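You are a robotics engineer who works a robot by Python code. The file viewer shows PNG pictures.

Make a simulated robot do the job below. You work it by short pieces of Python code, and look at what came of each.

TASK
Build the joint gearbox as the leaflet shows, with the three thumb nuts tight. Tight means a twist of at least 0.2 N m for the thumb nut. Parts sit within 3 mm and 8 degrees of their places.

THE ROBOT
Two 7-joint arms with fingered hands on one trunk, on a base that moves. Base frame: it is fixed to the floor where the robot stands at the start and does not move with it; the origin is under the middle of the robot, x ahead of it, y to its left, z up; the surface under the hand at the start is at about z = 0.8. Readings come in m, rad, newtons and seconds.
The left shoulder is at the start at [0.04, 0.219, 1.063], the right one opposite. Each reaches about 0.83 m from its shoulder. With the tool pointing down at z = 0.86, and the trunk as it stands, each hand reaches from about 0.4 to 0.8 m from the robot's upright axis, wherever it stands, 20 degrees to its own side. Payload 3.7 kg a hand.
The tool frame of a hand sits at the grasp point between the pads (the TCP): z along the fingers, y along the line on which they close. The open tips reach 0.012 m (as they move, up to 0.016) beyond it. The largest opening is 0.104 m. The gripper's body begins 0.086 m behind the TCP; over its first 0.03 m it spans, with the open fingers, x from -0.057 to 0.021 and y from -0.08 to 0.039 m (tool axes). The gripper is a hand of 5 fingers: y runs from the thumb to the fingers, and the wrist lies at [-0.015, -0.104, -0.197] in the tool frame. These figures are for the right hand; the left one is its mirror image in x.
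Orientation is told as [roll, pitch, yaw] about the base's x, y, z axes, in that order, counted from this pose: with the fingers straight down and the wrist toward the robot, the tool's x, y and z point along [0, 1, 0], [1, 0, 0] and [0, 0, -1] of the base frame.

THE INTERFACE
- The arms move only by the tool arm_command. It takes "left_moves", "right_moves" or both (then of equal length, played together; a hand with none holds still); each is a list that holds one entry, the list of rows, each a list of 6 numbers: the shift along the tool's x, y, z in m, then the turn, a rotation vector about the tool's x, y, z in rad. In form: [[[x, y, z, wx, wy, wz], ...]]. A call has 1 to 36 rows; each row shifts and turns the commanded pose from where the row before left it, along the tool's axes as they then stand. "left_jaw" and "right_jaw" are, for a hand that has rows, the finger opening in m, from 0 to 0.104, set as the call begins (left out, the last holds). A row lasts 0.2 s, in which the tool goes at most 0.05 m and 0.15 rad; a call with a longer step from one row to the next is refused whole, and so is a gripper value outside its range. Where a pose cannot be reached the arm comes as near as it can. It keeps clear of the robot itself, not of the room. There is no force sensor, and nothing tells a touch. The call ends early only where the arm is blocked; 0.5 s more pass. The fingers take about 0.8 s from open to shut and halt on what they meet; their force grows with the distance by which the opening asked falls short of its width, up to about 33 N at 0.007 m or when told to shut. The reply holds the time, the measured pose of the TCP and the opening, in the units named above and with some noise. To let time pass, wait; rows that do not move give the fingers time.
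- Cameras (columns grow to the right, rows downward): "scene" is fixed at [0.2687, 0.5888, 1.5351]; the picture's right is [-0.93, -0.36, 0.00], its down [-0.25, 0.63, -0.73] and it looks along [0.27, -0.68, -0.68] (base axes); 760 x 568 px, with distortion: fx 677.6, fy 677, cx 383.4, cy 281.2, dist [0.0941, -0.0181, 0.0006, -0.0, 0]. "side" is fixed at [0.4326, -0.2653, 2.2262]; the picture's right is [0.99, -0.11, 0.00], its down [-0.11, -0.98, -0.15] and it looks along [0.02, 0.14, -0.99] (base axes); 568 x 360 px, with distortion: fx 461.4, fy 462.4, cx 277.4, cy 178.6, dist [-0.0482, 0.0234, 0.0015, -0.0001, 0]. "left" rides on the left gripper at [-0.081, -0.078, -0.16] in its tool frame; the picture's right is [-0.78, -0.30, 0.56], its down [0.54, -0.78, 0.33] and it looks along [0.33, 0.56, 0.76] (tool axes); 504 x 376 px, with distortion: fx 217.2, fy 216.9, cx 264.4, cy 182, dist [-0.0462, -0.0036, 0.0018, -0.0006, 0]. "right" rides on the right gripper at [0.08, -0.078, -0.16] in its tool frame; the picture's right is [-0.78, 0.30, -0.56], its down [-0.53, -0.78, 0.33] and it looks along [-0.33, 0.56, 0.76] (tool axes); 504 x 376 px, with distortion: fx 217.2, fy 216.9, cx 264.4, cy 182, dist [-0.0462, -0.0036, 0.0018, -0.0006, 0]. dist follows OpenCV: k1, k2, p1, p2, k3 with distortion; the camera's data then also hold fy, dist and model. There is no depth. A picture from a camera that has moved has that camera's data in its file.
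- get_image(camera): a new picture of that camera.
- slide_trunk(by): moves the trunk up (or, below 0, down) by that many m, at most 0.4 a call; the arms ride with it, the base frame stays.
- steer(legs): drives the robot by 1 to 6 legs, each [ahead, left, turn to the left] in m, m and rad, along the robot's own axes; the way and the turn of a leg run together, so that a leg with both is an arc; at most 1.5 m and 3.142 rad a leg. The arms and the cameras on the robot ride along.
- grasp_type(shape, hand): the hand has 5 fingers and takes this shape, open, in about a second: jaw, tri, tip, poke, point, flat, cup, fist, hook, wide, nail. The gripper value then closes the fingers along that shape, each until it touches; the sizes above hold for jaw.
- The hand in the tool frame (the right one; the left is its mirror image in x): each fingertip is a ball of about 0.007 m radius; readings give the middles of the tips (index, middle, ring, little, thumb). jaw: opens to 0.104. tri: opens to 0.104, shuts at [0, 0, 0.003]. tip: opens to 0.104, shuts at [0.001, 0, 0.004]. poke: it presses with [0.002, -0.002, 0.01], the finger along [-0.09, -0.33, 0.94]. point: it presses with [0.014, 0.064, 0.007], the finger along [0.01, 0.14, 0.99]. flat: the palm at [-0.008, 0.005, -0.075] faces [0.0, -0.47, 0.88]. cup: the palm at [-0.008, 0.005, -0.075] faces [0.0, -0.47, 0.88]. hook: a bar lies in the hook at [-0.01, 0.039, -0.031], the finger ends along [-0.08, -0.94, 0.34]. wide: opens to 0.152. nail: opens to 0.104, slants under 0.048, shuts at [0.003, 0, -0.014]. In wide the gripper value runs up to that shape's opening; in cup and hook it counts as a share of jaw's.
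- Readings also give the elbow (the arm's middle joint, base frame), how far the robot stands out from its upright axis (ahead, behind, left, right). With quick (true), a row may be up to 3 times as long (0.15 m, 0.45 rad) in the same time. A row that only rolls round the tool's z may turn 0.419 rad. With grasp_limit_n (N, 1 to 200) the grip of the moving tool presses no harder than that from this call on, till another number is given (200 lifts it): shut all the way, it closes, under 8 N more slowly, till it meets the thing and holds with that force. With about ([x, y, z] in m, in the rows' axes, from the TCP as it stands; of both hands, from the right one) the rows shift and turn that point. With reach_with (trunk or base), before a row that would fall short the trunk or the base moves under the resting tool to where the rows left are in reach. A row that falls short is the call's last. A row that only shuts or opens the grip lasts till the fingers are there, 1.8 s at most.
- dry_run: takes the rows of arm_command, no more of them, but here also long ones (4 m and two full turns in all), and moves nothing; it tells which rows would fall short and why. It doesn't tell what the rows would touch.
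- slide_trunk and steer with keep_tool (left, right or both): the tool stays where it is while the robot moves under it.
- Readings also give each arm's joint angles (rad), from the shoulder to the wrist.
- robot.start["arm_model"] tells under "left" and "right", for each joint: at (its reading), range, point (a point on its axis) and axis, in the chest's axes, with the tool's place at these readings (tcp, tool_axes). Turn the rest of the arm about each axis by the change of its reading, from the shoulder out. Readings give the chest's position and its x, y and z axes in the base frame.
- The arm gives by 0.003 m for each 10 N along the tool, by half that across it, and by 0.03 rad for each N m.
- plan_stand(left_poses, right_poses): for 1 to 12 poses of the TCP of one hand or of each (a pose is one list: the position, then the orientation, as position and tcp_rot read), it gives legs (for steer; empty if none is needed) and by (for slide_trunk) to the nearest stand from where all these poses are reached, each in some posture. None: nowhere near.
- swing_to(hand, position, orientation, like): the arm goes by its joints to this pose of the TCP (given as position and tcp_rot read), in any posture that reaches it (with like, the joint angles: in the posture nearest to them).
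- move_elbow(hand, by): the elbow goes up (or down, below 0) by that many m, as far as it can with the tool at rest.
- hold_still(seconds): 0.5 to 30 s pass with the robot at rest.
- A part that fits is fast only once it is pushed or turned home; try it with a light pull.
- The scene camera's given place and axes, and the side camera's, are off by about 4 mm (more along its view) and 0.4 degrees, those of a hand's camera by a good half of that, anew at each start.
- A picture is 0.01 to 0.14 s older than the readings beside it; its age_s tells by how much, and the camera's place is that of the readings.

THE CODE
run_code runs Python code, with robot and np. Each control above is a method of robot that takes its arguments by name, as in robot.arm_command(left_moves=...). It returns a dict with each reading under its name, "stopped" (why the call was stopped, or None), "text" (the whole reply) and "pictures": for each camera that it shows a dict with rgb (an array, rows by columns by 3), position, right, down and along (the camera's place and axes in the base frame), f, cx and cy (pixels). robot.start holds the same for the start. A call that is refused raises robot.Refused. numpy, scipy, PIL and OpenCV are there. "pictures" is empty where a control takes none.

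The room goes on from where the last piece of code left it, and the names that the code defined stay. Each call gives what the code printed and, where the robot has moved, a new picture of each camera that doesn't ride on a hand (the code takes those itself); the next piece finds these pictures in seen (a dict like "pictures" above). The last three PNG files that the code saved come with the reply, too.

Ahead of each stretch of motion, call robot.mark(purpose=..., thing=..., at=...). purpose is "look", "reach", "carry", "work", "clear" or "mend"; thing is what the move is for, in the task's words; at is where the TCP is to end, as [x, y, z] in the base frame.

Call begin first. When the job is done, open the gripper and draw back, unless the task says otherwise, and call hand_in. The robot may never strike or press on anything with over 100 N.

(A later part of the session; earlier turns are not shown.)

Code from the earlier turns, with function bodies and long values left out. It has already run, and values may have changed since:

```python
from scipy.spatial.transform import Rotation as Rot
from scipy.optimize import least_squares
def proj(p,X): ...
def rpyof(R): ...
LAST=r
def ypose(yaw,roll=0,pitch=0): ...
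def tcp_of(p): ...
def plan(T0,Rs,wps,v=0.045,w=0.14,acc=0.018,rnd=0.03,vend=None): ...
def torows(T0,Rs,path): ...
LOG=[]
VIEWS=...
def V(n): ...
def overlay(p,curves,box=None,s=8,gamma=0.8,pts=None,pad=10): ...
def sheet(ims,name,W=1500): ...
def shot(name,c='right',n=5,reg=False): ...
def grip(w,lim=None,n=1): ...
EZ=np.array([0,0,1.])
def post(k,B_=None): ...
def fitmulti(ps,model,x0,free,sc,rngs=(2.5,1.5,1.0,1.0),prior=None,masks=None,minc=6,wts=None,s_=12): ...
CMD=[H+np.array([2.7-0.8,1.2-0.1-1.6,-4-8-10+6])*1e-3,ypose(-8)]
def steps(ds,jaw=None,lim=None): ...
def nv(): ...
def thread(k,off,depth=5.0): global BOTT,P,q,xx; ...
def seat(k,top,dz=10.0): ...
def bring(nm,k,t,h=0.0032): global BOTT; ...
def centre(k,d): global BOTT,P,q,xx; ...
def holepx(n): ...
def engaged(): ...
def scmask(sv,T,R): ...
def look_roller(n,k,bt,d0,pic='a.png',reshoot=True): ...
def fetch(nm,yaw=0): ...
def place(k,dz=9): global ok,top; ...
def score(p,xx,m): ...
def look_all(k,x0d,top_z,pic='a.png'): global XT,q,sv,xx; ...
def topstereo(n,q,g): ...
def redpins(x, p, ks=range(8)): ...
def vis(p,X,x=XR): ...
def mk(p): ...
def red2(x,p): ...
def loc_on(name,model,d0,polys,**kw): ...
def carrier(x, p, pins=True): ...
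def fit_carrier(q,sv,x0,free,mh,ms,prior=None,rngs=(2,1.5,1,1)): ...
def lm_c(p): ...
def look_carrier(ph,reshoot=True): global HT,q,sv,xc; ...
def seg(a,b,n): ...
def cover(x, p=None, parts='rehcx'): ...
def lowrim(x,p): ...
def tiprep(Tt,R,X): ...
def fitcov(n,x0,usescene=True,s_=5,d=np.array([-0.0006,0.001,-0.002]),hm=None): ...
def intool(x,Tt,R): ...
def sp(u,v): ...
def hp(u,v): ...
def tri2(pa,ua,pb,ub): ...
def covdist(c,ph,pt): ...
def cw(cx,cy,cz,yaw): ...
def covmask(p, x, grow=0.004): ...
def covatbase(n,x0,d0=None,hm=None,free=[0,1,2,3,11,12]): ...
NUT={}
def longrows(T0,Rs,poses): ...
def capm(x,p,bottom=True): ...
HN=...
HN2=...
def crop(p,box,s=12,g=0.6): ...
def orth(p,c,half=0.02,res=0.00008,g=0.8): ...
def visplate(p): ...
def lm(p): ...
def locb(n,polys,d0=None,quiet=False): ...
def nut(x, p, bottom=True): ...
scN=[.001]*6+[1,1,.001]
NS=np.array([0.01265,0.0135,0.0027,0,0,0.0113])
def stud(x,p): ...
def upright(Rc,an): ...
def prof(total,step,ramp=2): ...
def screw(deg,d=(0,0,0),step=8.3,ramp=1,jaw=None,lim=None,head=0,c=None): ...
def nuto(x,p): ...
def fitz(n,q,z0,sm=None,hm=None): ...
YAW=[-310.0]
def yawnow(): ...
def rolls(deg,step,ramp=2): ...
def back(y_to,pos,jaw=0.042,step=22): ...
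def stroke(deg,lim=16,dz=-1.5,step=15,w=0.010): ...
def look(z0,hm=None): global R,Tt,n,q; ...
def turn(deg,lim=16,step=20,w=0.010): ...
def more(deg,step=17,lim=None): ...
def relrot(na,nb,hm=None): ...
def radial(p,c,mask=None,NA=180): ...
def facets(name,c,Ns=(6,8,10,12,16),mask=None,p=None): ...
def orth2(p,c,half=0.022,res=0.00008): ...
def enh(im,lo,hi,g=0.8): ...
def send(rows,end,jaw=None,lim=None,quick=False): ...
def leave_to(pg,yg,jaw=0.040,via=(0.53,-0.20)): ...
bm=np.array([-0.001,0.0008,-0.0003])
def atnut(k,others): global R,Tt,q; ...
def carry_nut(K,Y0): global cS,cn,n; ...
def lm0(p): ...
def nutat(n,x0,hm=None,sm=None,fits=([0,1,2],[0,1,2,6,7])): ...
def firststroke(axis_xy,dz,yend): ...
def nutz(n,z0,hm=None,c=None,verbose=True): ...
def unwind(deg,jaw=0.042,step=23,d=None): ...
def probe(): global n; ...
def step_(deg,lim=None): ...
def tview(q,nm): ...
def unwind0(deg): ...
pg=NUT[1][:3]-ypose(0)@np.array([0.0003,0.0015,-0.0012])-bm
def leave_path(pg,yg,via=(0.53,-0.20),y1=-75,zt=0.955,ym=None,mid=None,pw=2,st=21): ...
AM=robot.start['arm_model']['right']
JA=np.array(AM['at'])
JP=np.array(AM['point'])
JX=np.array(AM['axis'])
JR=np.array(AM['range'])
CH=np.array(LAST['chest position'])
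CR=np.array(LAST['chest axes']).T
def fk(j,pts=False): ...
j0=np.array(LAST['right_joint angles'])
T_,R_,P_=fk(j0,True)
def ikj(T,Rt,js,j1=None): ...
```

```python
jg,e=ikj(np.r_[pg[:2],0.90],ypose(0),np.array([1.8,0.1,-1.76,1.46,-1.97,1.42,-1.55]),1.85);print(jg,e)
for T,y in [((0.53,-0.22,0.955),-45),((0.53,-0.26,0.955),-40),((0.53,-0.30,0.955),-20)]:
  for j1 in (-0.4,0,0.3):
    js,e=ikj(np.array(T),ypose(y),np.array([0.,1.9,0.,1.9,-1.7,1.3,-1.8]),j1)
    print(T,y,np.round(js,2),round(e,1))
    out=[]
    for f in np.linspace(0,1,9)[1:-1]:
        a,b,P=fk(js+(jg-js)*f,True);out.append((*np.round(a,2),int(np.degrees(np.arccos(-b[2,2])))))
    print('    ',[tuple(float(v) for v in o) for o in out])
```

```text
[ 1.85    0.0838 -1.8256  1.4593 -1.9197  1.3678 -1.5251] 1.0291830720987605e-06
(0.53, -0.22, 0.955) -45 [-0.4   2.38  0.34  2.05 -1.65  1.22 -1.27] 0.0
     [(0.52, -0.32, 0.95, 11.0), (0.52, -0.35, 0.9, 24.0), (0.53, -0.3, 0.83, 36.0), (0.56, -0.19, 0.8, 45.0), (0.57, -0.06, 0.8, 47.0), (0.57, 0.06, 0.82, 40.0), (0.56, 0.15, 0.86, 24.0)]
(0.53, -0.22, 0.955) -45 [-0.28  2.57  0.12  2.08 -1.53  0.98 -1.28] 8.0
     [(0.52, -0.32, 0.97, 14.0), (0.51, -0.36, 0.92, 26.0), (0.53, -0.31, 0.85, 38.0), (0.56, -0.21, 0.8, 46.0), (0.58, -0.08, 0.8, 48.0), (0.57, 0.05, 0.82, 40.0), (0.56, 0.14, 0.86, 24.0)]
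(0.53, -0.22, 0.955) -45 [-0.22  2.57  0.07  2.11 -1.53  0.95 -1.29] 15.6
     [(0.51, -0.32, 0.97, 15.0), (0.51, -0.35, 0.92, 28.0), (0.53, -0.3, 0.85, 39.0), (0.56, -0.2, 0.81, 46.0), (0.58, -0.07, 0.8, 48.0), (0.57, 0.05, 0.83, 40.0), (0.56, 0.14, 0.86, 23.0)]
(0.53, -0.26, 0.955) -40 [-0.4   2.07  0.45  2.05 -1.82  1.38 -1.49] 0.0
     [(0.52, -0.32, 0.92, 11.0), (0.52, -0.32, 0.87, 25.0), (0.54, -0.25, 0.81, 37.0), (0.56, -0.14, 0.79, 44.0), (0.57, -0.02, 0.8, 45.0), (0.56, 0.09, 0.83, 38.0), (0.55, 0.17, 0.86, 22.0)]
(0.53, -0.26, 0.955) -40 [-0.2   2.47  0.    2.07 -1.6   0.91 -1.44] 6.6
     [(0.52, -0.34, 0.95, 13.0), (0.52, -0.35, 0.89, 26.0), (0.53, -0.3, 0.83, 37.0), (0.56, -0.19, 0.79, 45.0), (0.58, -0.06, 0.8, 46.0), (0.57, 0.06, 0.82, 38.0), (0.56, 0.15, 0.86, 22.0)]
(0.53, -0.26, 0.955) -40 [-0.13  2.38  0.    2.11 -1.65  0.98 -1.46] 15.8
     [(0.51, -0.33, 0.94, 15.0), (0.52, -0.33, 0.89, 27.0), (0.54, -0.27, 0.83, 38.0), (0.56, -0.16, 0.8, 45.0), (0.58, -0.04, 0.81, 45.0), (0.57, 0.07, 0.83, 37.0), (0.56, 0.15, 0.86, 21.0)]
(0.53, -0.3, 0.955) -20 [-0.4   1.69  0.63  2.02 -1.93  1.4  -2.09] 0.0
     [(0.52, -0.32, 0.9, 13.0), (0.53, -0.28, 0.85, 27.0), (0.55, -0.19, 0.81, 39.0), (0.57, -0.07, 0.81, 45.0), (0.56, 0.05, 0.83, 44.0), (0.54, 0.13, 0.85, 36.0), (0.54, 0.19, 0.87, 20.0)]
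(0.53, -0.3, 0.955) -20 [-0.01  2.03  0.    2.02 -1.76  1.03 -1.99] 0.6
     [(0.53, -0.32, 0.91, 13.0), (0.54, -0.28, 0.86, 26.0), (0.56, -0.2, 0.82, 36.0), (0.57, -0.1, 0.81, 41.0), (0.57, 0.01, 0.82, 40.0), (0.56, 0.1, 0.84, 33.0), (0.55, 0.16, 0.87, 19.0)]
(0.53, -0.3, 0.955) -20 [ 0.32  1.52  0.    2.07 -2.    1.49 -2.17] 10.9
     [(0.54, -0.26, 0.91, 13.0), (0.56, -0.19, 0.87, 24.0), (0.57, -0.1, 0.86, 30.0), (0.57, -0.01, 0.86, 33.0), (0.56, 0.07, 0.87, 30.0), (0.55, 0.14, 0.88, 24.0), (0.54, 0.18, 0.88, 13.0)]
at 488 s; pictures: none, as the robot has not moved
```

```python
def rise_path(zt,yend,xy,st=21):
    y0=YAW[0];P0=CMD[0].copy();path=[(P0+EZ*0.008,ypose(y0+2)),(P0+EZ*0.024,ypose(y0+10))]
    k=int(np.ceil((yend-y0-10)/st-0.2));w=np.r_[0.7,[1]*(k-1),0.5];ys=(y0+10)+(yend-y0-10)*np.cumsum(w)/w.sum()
    for i,y in enumerate(ys):
        f=np.clip((y+130)/(yend+130),0,1);f=f*f*(3-2*f);path.append((np.r_[P0[:2]*(1-f)+np.array(xy)*f,zt if i else zt-0.004],ypose(y)))
    return path
for zt,yend,xy in [(0.945,0,(0.53,-0.33)),(0.95,0,(0.53,-0.33)),(0.95,-10,(0.52,-0.34)),(0.95,0,(0.52,-0.30)),(0.95,0,CMD[0][:2])]:
    path=rise_path(zt,yend,xy);rows=torows(CMD[0],CMD[1],path);d=robot.dry_run(right_moves=[rows]);print(zt,yend,xy,len(rows),d['text'][:200].replace('\n',' '))
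for T,y in [((0.53,-0.33,0.95),0),((0.52,-0.30,0.95),0),((0.533,-0.394,0.95),0)]:
    js=np.array([0.3,1.95,-0.49,1.81,-1.55,0.75,-2.63]);print(T,y)
    for j1 in (0,0.3,0.6,0.9,1.2,1.5,1.8,2.1,2.3):
        js,e=ikj(np.array(T),ypose(y),js,j1);print('  ',np.round(js,2),round(e,2),np.round(fk(js,True)[2][3],3))
```

```text
0.945 0 (0.53, -0.33) 18 right hand would fall short: row 7, 8, 9 (row 7: joint 6 at its end (1 is at the shoulder); short by 0.001 m and 0.227 rad; another posture of the arm reaches the last pose; with reach_with the robot 
0.95 0 (0.53, -0.33) 18 right hand would fall short: row 7, 8, 9 (row 7: joint 6 at its end (1 is at the shoulder); short by 0.002 m and 0.244 rad; another posture of the arm reaches the last pose; with reach_with the robot 
0.95 -10 (0.52, -0.34) 18 right hand would fall short: row 7, 8, 9 (row 7: joint 6 at its end (1 is at the shoulder); short by 0.001 m and 0.209 rad; another posture of the arm reaches the last pose; with reach_with the robot 
0.95 0 (0.52, -0.3) 18 right hand would fall short: row 7, 8, 9 (row 7: joint 6 at its end (1 is at the shoulder); short by 0.002 m and 0.244 rad; another posture of the arm reaches the last pose; with reach_with the robot 
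0.95 0 [ 0.5331 -0.3944] 18 right hand would fall short: row 7, 8, 9 (row 7: joint 6 at its end (1 is at the shoulder); short by 0.002 m and 0.244 rad; another posture of the arm reaches the last pose; with reach_with the robot 
(0.53, -0.33, 0.95) 0
   [ 0.    2.33 -0.38  1.9  -1.11  0.45 -2.79] 0.0 [ 0.163 -0.374  1.276]
   [ 0.3   1.86 -0.25  1.9  -1.59  0.96 -2.62] 0.0 [ 0.151 -0.447  1.151]
   [ 0.6   1.68 -0.4   1.9  -1.71  1.16 -2.64] 0.0 [ 0.159 -0.457  1.096]
   [ 0.9   1.64 -0.65  1.9  -1.75  1.22 -2.65] 0.0 [ 0.163 -0.457  1.081]
   [ 1.2   1.62 -0.94  1.9  -1.76  1.24 -2.65] 0.0 [ 0.165 -0.457  1.074]
   [ 1.5   1.61 -1.22  1.9  -1.77  1.26 -2.65] 0.0 [ 0.166 -0.457  1.069]
   [ 1.8   1.61 -1.51  1.9  -1.78  1.27 -2.66] 0.0 [ 0.167 -0.457  1.066]
   [ 2.1   1.61 -1.8   1.9  -1.78  1.28 -2.66] 0.0 [ 0.168 -0.457  1.063]
   [ 2.3   1.61 -2.    1.9  -1.79  1.29 -2.66] 0.0 [ 0.169 -0.457  1.06 ]
(0.52, -0.3, 0.95) 0
   [ 0.    2.37 -0.35  2.   -1.24  0.43 -2.6 ] 0.0 [ 0.162 -0.364  1.286]
   [ 0.3   1.82 -0.19  2.   -1.68  1.04 -2.5 ] 0.0 [ 0.155 -0.45   1.139]
   [ 0.6   1.64 -0.36  2.   -1.77  1.23 -2.53] 0.0 [ 0.166 -0.457  1.087]
   [ 0.9   1.61 -0.63  2.   -1.79  1.26 -2.54] 0.0 [ 0.168 -0.457  1.077]
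   [ 1.2   1.6  -0.92  2.   -1.8   1.28 -2.54] 0.0 [ 0.17  -0.457  1.072]
   [ 1.5   1.6  -1.21  2.   -1.8   1.29 -2.54] 0.0 [ 0.17  -0.456  1.069]
   [ 1.8   1.6  -1.51  2.   -1.81  1.3  -2.55] 0.0 [ 0.171 -0.456  1.067]
   [ 2.1   1.6  -1.8   2.   -1.81  1.31 -2.55] 0.0 [ 0.172 -0.456  1.065]
   [ 2.3   1.6  -2.    2.   -1.81  1.31 -2.55] 0.0 [ 0.172 -0.456  1.063]
(0.533, -0.394, 0.95) 0
   [ 0.07  2.19 -0.43  1.74 -1.07  0.56 -3.  ] 4.0 [ 0.155 -0.403  1.242]
   [ 0.3   1.98 -0.41  1.73 -1.34  0.8  -2.91] 0.0 [ 0.139 -0.439  1.181]
   [ 0.6   1.79 -0.51  1.73 -1.54  1.02 -2.87] 0.0 [ 0.14  -0.456  1.122]
   [ 0.9   1.71 -0.72  1.73 -1.61  1.12 -2.87] 0.0 [ 0.144 -0.459  1.094]
   [ 1.2   1.68 -0.97  1.73 -1.65  1.17 -2.88] 0.0 [ 0.147 -0.46   1.08 ]
   [ 1.5   1.66 -1.24  1.73 -1.68  1.21 -2.88] 0.0 [ 0.15 -0.46  1.07]
   [ 1.8   1.66 -1.51  1.73 -1.7   1.24 -2.88] 0.0 [ 0.152 -0.46   1.063]
   [ 2.1   1.66 -1.78  1.73 -1.72  1.26 -2.89] 0.0 [ 0.155 -0.459  1.055]
   [ 2.3   1.67 -1.96  1.73 -1.74  1.28 -2.89] 0.0 [ 0.156 -0.459  1.05 ]
at 488 s; pictures: scene, side
```

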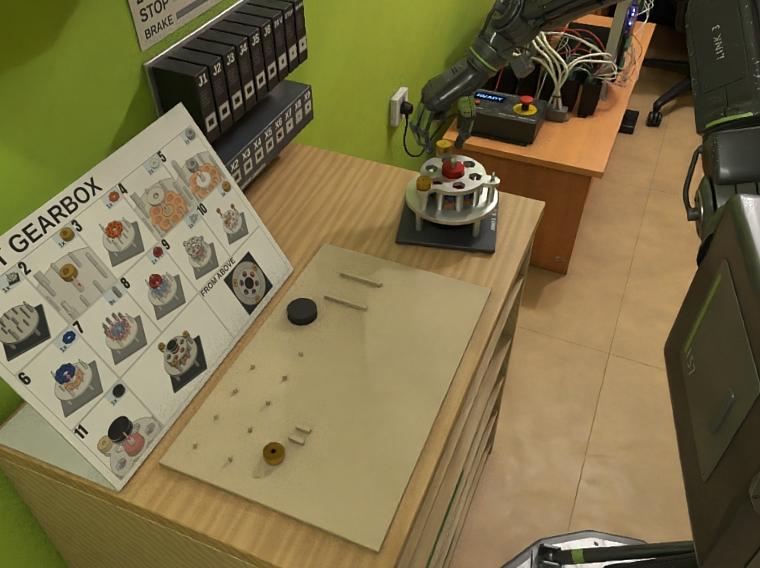

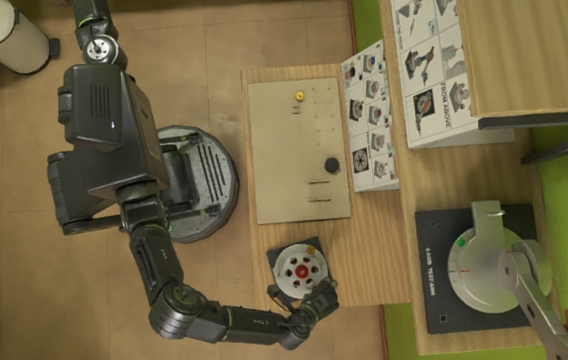

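```python
def rise_path(zt,yend,xy,st=21,ya=-310,yb=-120,z1=None):
    y0=YAW[0];P0=CMD[0].copy();path=[(P0+EZ*0.008,ypose(y0+2)),(P0+EZ*0.024,ypose(y0+10))]
    k=int(np.ceil((yend-y0-10)/st-0.2));w=np.r_[0.7,[1]*(k-1),0.5];ys=(y0+10)+(yend-y0-10)*np.cumsum(w)/w.sum()
    for i,y in enumerate(ys):
        f=np.clip((y-ya)/(yb-ya),0,1);f=f*f*(3-2*f);path.append((np.r_[P0[:2]*(1-f)+np.array(xy)*f,zt if i else zt-0.003],ypose(y)))
    return path
for zt,yend,xy,yb in [(0.948,0,(0.51,-0.33),-180),(0.948,0,(0.51,-0.33),-120),(0.948,0,(0.50,-0.31),-120),(0.948,0,(0.50,-0.30),-30),(0.948,0,(0.49,-0.30),-100),(0.948,-10,(0.51,-0.30),-150)]:
    path=rise_path(zt,yend,xy,yb=yb);rows=torows(CMD[0],CMD[1],path);d=robot.dry_run(right_moves=[rows]);print(zt,yend,xy,yb,len(rows),d['text'][:200].replace('\n',' '))
for T,y in [((0.51,-0.33,0.948),0),((0.50,-0.30,0.948),0)]:
    js=np.array([0.3,1.95,-0.49,1.81,-1.55,0.75,-2.63]);print(T,y)
    for j1 in (0,0.3,0.6,0.9,1.2,1.5,1.8,2.1,2.3,2.6):
        js,e=ikj(np.array(T),ypose(y),js,j1);print('  ',np.round(js,2),round(e,2),np.round(fk(js,True)[2][3],3))
```

```text
0.948 0 (0.51, -0.33) -180 18 every row is in reach right fingertips at the last pose, as now bent (base frame): [[0.534, -0.32, 0.946], [0.534, -0.337, 0.946], [0.502, -0.352, 1.005], [0.501, -0.363, 1.012], [0.483, -0.327, 0.947
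0.948 0 (0.51, -0.33) -120 18 every row is in reach right fingertips at the last pose, as now bent (base frame): [[0.534, -0.32, 0.946], [0.534, -0.337, 0.946], [0.502, -0.352, 1.005], [0.501, -0.363, 1.012], [0.483, -0.327, 0.947
0.948 0 (0.5, -0.31) -120 18 every row is in reach right fingertips at the last pose, as now bent (base frame): [[0.524, -0.3, 0.946], [0.524, -0.317, 0.946], [0.492, -0.333, 1.005], [0.491, -0.344, 1.012], [0.473, -0.308, 0.947]
0.948 0 (0.5, -0.3) -30 18 every row is in reach right fingertips at the last pose, as now bent (base frame): [[0.524, -0.29, 0.946], [0.524, -0.307, 0.946], [0.492, -0.323, 1.005], [0.491, -0.334, 1.012], [0.473, -0.298, 0.947
0.948 0 (0.49, -0.3) -100 18 every row is in reach right fingertips at the last pose, as now bent (base frame): [[0.514, -0.29, 0.946], [0.514, -0.307, 0.946], [0.482, -0.323, 1.005], [0.481, -0.334, 1.012], [0.463, -0.297, 0.947
0.948 -10 (0.51, -0.3) -150 18 every row is in reach right fingertips at the last pose, as now bent (base frame): [[0.535, -0.294, 0.946], [0.532, -0.311, 0.946], [0.498, -0.321, 1.005], [0.495, -0.332, 1.012], [0.483, -0.293, 0.94
(0.51, -0.33, 0.948) 0
   [ 0.    2.45 -0.49  1.97 -0.89  0.31 -2.96] 0.0 [ 0.158 -0.348  1.302]
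   [ 0.3   2.05 -0.39  1.97 -1.48  0.76 -2.61] 0.0 [ 0.13  -0.43   1.202]
   [ 0.6   1.82 -0.49  1.97 -1.64  1.03 -2.61] 0.0 [ 0.134 -0.455  1.13 ]
   [ 0.9   1.73 -0.7   1.97 -1.7   1.15 -2.62] 0.0 [ 0.139 -0.459  1.098]
   [ 1.2   1.69 -0.96  1.97 -1.74  1.21 -2.63] 0.0 [ 0.143 -0.46   1.082]
   [ 1.5   1.67 -1.23  1.97 -1.76  1.25 -2.64] 0.0 [ 0.146 -0.461  1.071]
   [ 1.8   1.67 -1.5   1.97 -1.77  1.28 -2.65] 0.0 [ 0.149 -0.46   1.062]
   [ 2.1   1.67 -1.78  1.97 -1.79  1.31 -2.65] 0.0 [ 0.152 -0.46   1.053]
   [ 2.3   1.68 -1.96  1.97 -1.8   1.33 -2.66] 0.0 [ 0.154 -0.459  1.047]
   [ 2.6   1.7  -2.23  1.97 -1.83  1.38 -2.67] 0.0 [ 0.158 -0.458  1.036]
(0.5, -0.3, 0.948) 0
   [ 0.    2.51 -0.46  2.07 -1.04  0.28 -2.74] 0.0 [ 0.156 -0.335  1.313]
   [ 0.3   2.04 -0.34  2.07 -1.57  0.81 -2.47] 0.0 [ 0.132 -0.431  1.2  ]
   [ 0.6   1.79 -0.45  2.07 -1.7   1.09 -2.49] 0.0 [ 0.139 -0.456  1.124]
   [ 0.9   1.71 -0.67  2.07 -1.75  1.2  -2.51] 0.0 [ 0.145 -0.459  1.095]
   [ 1.2   1.67 -0.94  2.07 -1.77  1.25 -2.52] 0.0 [ 0.149 -0.46   1.08 ]
   [ 1.5   1.66 -1.22  2.07 -1.79  1.28 -2.53] 0.0 [ 0.151 -0.46   1.071]
   [ 1.8   1.65 -1.5   2.07 -1.8   1.31 -2.54] 0.0 [ 0.154 -0.46   1.063]
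   [ 2.1   1.65 -1.78  2.07 -1.81  1.34 -2.54] 0.0 [ 0.156 -0.459  1.056]
   [ 2.3   1.66 -1.97  2.07 -1.82  1.35 -2.55] 0.0 [ 0.158 -0.459  1.051]
   [ 2.6   1.68 -2.24  2.07 -1.84  1.39 -2.56] 0.0 [ 0.161 -0.458  1.041]
at 488 s; pictures: scene, side
```

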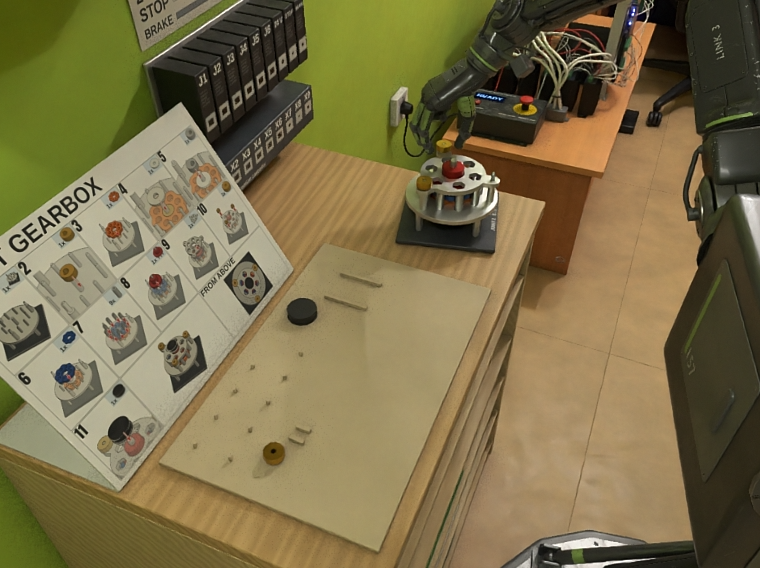

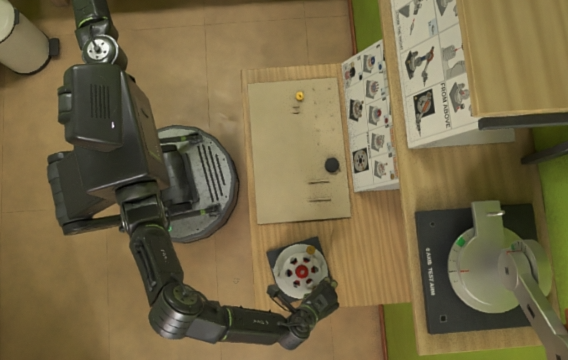

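```python
path=rise_path(0.954,0,(0.505,-0.295),yb=-110);rows=torows(CMD[0],CMD[1],path)
robot.mark(purpose='clear',thing='thumb nut',at=[float(v) for v in path[-1][0]])
r=send(rows,path[-1],0.040,quick=True);YAW[0]=0
print(r['right_joint angles'],r['right_elbow'],r['chest position'])
top=np.r_[pg[:2],0.90]
tail=lambda:plan(CMD[0],CMD[1],[(np.r_[0.45*CMD[0][:2]+0.55*pg[:2],0.945],ypose(0)),(top,ypose(0)),(pg,ypose(0))],v=0.045,w=0.14,acc=0.018,vend=0.005,rnd=0.05)
print(robot.dry_run(right_moves=[torows(CMD[0],CMD[1],tail())])['text'][:300])
```

```text
t 492.5 18 rows [ 0.5052 -0.2933  0.955 ] rpy [-0.22 -0.17 -0.04] err mm [0.2 1.7 1. ] w 0.0404 stopped None j [0.417, 1.868, -0.295, 2.072, -1.66, 1.026, -2.461]
[0.417, 1.868, -0.295, 2.072, -1.66, 1.026, -2.461] [0.1414, -0.4483, 1.1526] [0.0301, 0.0645, 1.0634]
every row is in reach
right fingertips at the last pose, as now bent (base frame): [[0.585, 0.211, 0.818], [0.585, 0.194, 0.818], [0.551, 0.178, 0.877], [0.55, 0.167, 0.884], [0.53, 0.203, 0.819]]
at 492 s; pictures: scene, side
```

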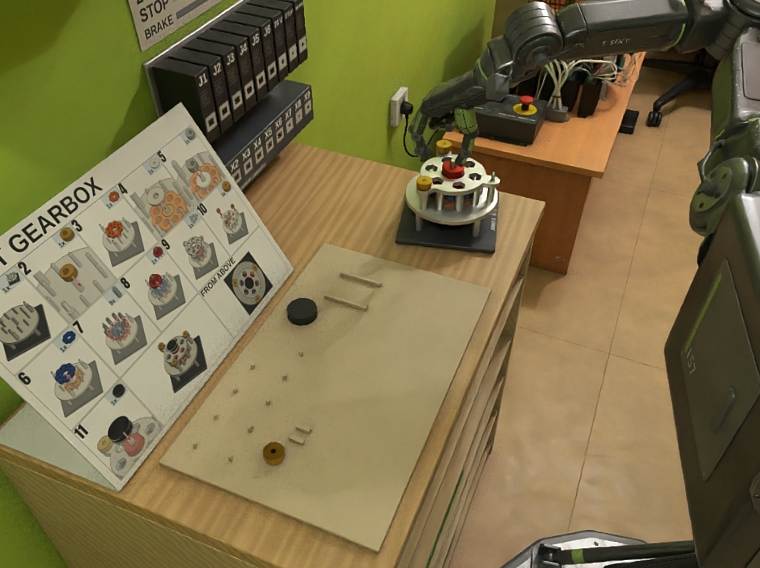

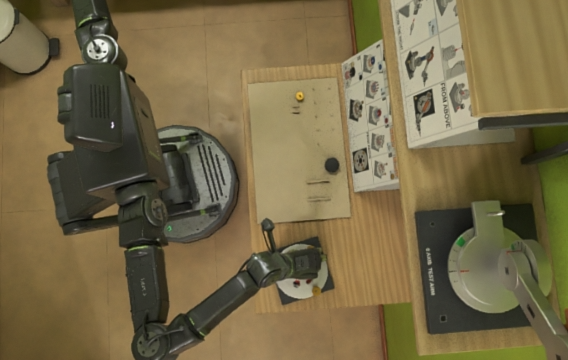

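```python
robot.mark(purpose='reach',thing='thumb nut',at=[float(v) for v in pg])
r=robot.move_elbow(hand='right',by=-0.088);print(r['text'][:100]);print(r['right_joint angles'],r['right_elbow'],r['right_position'],r['right_tcp_rot'],r['stopped'])
print(robot.dry_run(right_moves=[torows(CMD[0],CMD[1],tail())])['text'][:300])
```

```text
t: 495.1
left_position: [0.328, 0.5571, 0.9689]
left_tcp_rot: [-0.004, 0.002, 0.608]
left_gripper_wi
[1.183, 1.634, -0.853, 2.063, -1.772, 1.325, -2.508] [0.1607, -0.4561, 1.0674] [0.5042, -0.2929, 0.9549] [-0.004, -0.004, -0.005] None
every row is in reach
right fingertips at the last pose, as now bent (base frame): [[0.585, 0.211, 0.818], [0.585, 0.194, 0.818], [0.551, 0.178, 0.877], [0.55, 0.167, 0.884], [0.53, 0.203, 0.819]]
at 495 s; pictures: scene, side
```

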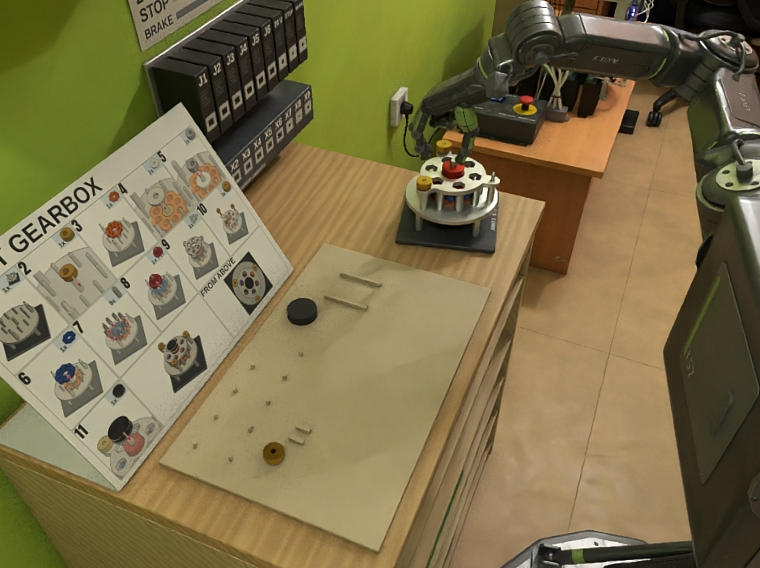

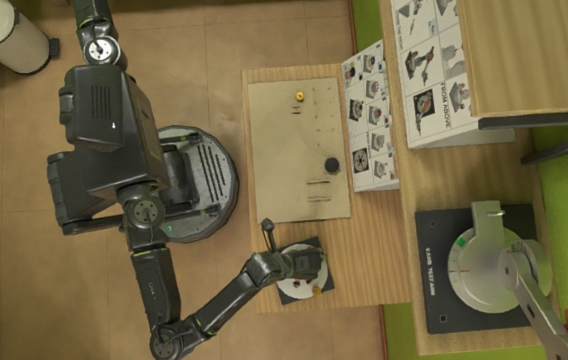

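```python
path=tail();r=send(torows(CMD[0],CMD[1],path),path[-1],0.040);print(r['right_elbow'])
n=nv();shot('r'+n,'right',5);shot('s'+n,'scene',6)
atnut(1,lambda p:[])
sheet([crop(V('r'+n),(0,0,504,376),3,0.8)],'b.png')
```

```text
t 499.2 15 rows [0.5582 0.2007 0.8225] rpy [-0.01  0.03 -0.42] err mm [ 1.5 -0.6  2.9] w 0.0404 stopped None j [1.395, 0.11, -1.477, 1.471, -2.398, 1.588, -1.637]
[0.4176, -0.1055, 1.0091]
r196 shift [-2.7  3.9  1.6] bias [-1.3  3.3  4.5] n 41 med 0.19
cover in tool [-2.2  1.8  3.6] rpy [-0.01  0.03 -0.42] [0.5555 0.2046 0.8241]
0 [25.4 10.  -0.3] r 27.3
1 [25.1 -7.1 -0.7] r 26.1
4 [-30.5   2.7   0.5] r 30.6
at 499 s; pictures: scene, side, a.png, b.png
```

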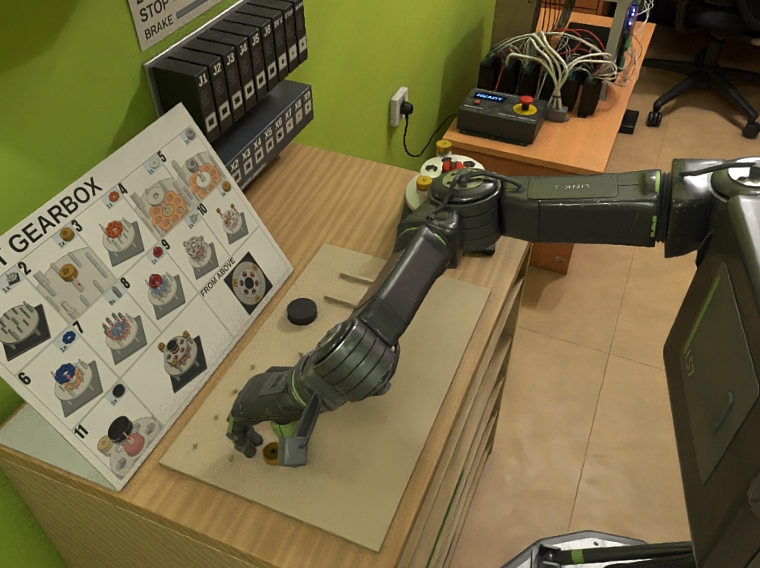

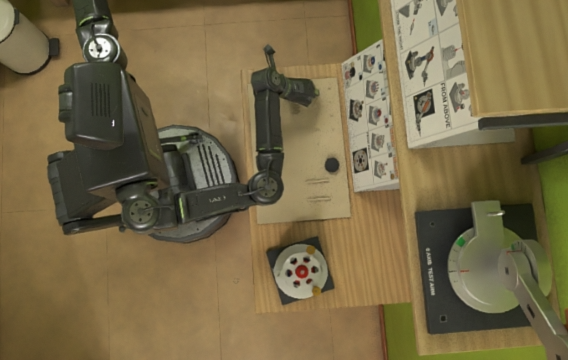

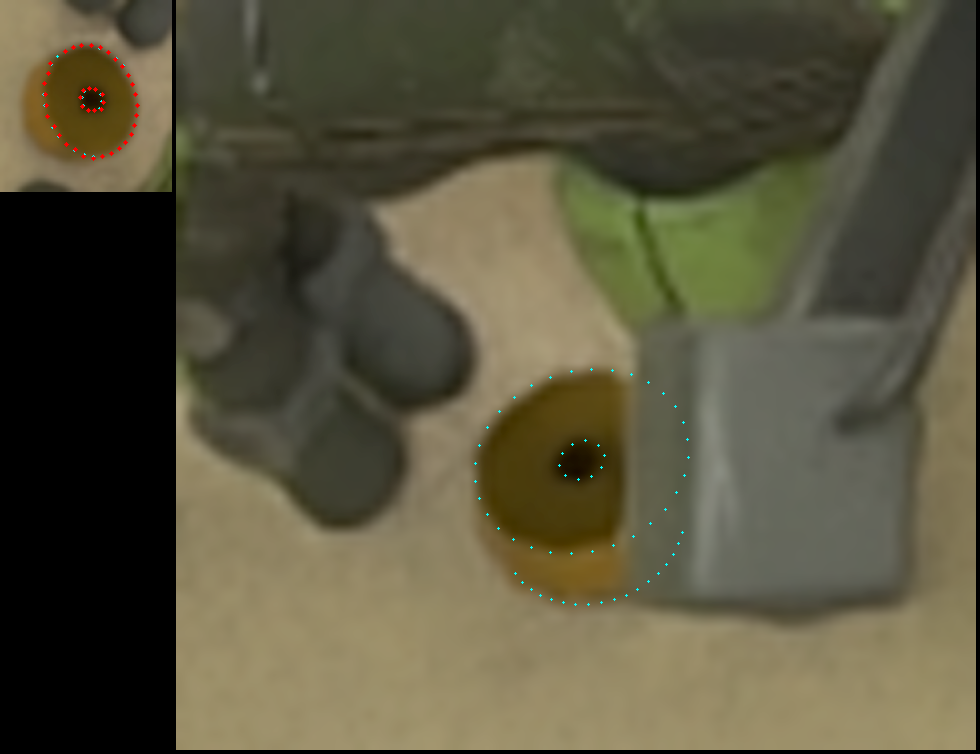

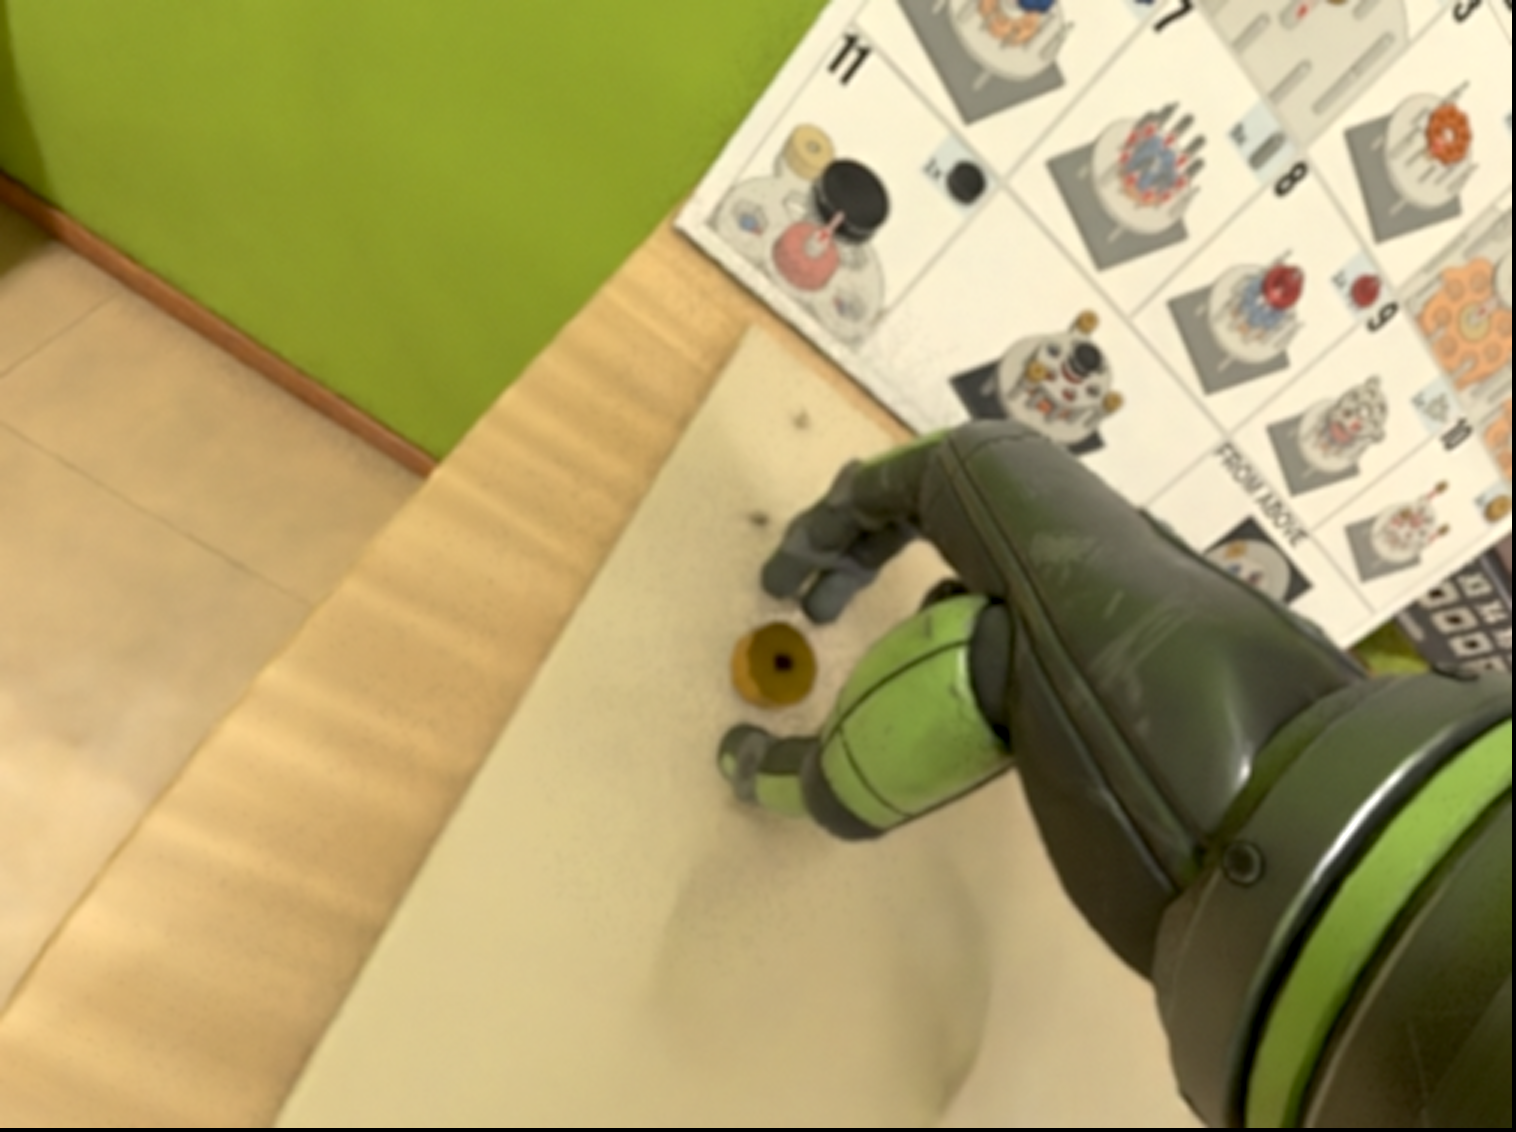

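```python
Ts=np.array([tcp_of(robot.get_image(camera='right')['pictures']['right'])[0] for _ in range(12)]);print('reading-CMD',np.round((Ts.mean(0)-CMD[0])*1e3,1),np.round(Ts.std(0)*1e3,1))
print(LAST['chest position'],tcp_of(VIEWS['r'+n][0])[0],CMD[0])
s=V('s'+n);x=NUT[1].copy();x[3:6]=NS[:3]
x,med,im=fitmulti([V('s195')],nut,x,[0,1],scN,s_=12,minc=3,rngs=(2,1.5,1,1));print(x,med)
x2,med,im2=fitmulti([V('s195')],nut,x,[0,1,3],scN,s_=12,minc=3,rngs=(2,1.5,1,1));print(x2,med)
NUT[1]=x;atnut(1,lambda p:[])
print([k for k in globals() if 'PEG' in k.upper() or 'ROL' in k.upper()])
```

```text
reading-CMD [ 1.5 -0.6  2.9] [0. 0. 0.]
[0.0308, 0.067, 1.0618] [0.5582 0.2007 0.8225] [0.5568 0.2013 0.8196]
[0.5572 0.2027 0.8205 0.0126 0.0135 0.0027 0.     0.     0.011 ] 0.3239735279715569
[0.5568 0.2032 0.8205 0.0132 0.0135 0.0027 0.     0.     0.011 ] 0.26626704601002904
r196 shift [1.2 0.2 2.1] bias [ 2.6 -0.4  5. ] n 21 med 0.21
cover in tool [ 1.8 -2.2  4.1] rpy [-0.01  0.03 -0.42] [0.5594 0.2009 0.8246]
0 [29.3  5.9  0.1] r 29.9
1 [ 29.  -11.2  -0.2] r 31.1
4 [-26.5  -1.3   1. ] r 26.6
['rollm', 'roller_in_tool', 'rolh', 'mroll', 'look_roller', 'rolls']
at 499 s; pictures: a.png
```

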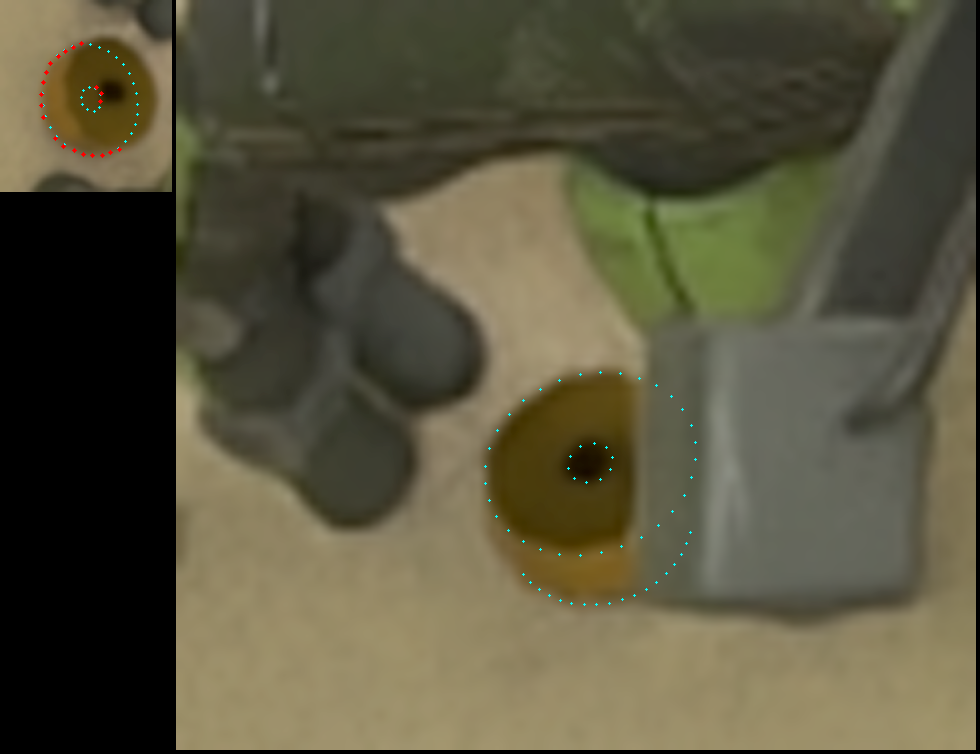

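```python
q,Tt,R,img=loc_on('r'+n,lambda p:nut(NUT[1],p,False),np.array([-0.002,0.003,0.0005]),[HN],s=12);tiprep(Tt,R,NUT[1])
tp=np.array(LAST['right_fingertips'])
def ballpts(p,c,r=0.0072):
    d=c-p['position'];d/=np.linalg.norm(d);a=np.cross(d,EZ);a/=np.linalg.norm(a);b=np.cross(d,a);t=np.linspace(0,2*np.pi,24,endpoint=False)
    return c+r*(np.cos(t)[:,None]*a+np.sin(t)[:,None]*b)
u=proj(s,NUT[1][None,:3])[0].astype(int);out=[img]
for T_ in (Tt,CMD[0]+bm):
    out.append(overlay(s,[ballpts(s,T_+R@tp[i]) for i in (0,1)],box=(u[0]-40,u[1]-30,u[0]+15,u[1]+15),s=14))
sheet(out,'a.png',W=2100)
print(Tt,CMD[0]+bm)
```

```text
r196 shift [-2.1  3.5  0.2] bias [-0.6  2.9  3.1] n 42 med 0.14
cover in tool [-1.5  1.1  2.2] rpy [-0.01  0.03 -0.42] [0.5562 0.2042 0.8227]
0 [26.1  9.3 -1.8] r 27.7
1 [25.8 -7.8 -2.2] r 26.9
4 [-29.8   2.   -0.9] r 29.8
[0.5562 0.2042 0.8227] [0.5558 0.2021 0.8193]
at 499 s; pictures: none, as the robot has not moved
```

View a.png

```text
The path a.png is not an absolute path, it should start with `/`. Maybe you meant /a.png?
```

```python
sheet(out,'c.png',W=2100)
```

```text
at 499 s; pictures: none, as the robot has not moved
```

```python
sheet(out,'a.png',W=1600)
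```

```text
at 499 s; pictures: a.png
```

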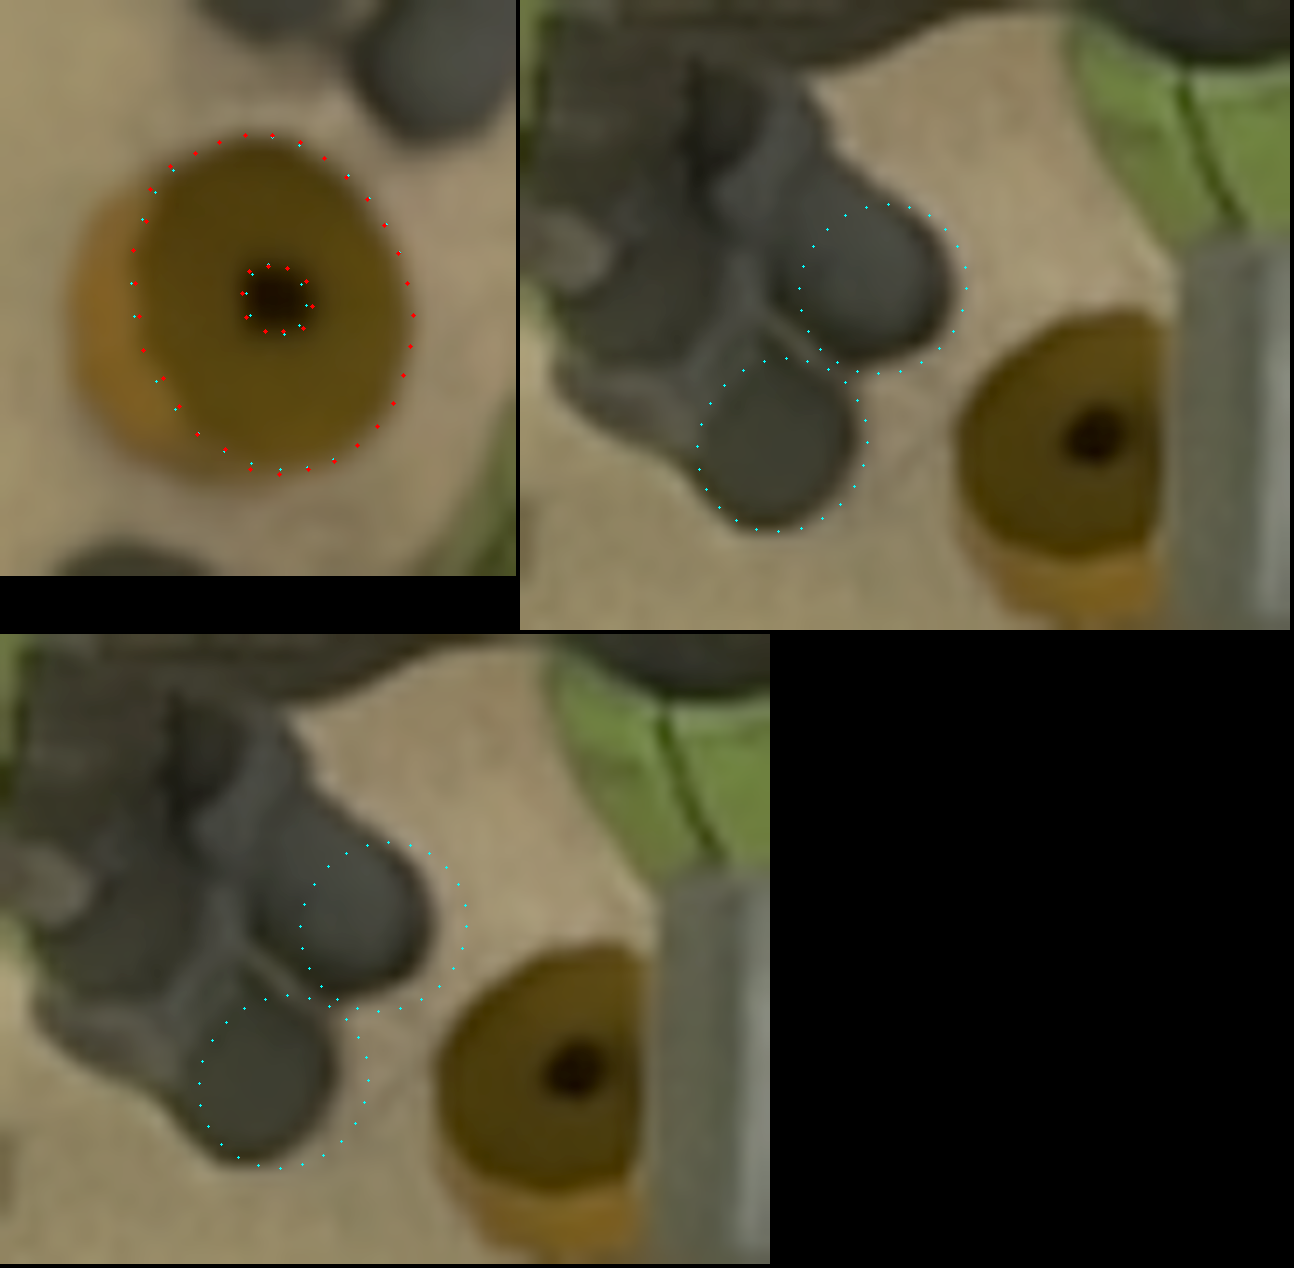

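```python
CMD[0]=CMD[0]+np.array([0,0.0015,0.0015])
r=steps([(-0.3,-1.2,-2.4),(-0.1,-0.7,-1.5)],jaw=0.034)
r=grip(0.012,14);print(r['right_fingertips'],r['right_gripper_width'])
n=nv();shot('r'+n,'right',5);shot('s'+n,'scene',4)
q,Tt,R,img=loc_on('r'+n,lambda p:nut(NUT[1],p,False),np.array([-0.001,0.001,0.0]),[HN2],s=12);tiprep(Tt,R,NUT[1])
s=V('s'+n);sheet([img,crop(q,(222,180,300,260),9,0.8),crop(s,(u[0]-40,u[1]-30,u[0]+15,u[1]+15),12,0.8)],'a.png',W=1950)
```

```text
t 500.1 2 rows [0.5568 0.2    0.8188] rpy [ 0.04 -0.04 -0.46] err mm [ 0.4 -0.8  1.6] w 0.0347 stopped None j [1.389, 0.112, -1.482, 1.471, -2.403, 1.583, -1.635]
t 501.0 0 rows [0.559  0.199  0.8181] rpy [ 0.01 -0.12 -0.54] err mm None w 0.0248 stopped None j [1.389, 0.113, -1.482, 1.471, -2.405, 1.581, -1.634]
[[0.0098, 0.0175, 0.0027], [-0.0086, 0.018, 0.0032], [-0.025, -0.0063, -0.0598], [-0.0362, -0.0081, -0.0657], [0.0012, -0.0146, 0.0012]] 0.0248
r197 shift [-0.6  0.3 -0.1] bias [ 2.  -1.6  0.8] n 11 med 0.11
cover in tool [ 3.4 -1.1 -2.5] rpy [ 0.01 -0.12 -0.54] [0.5583 0.1993 0.818 ]
0 [18.7  6.2 -5.1] r 19.7
1 [ 19.  -12.2  -5.6] r 22.6
4 [-13.5  -2.1  -3.7] r 13.6
at 501 s; pictures: scene, side, a.png
```

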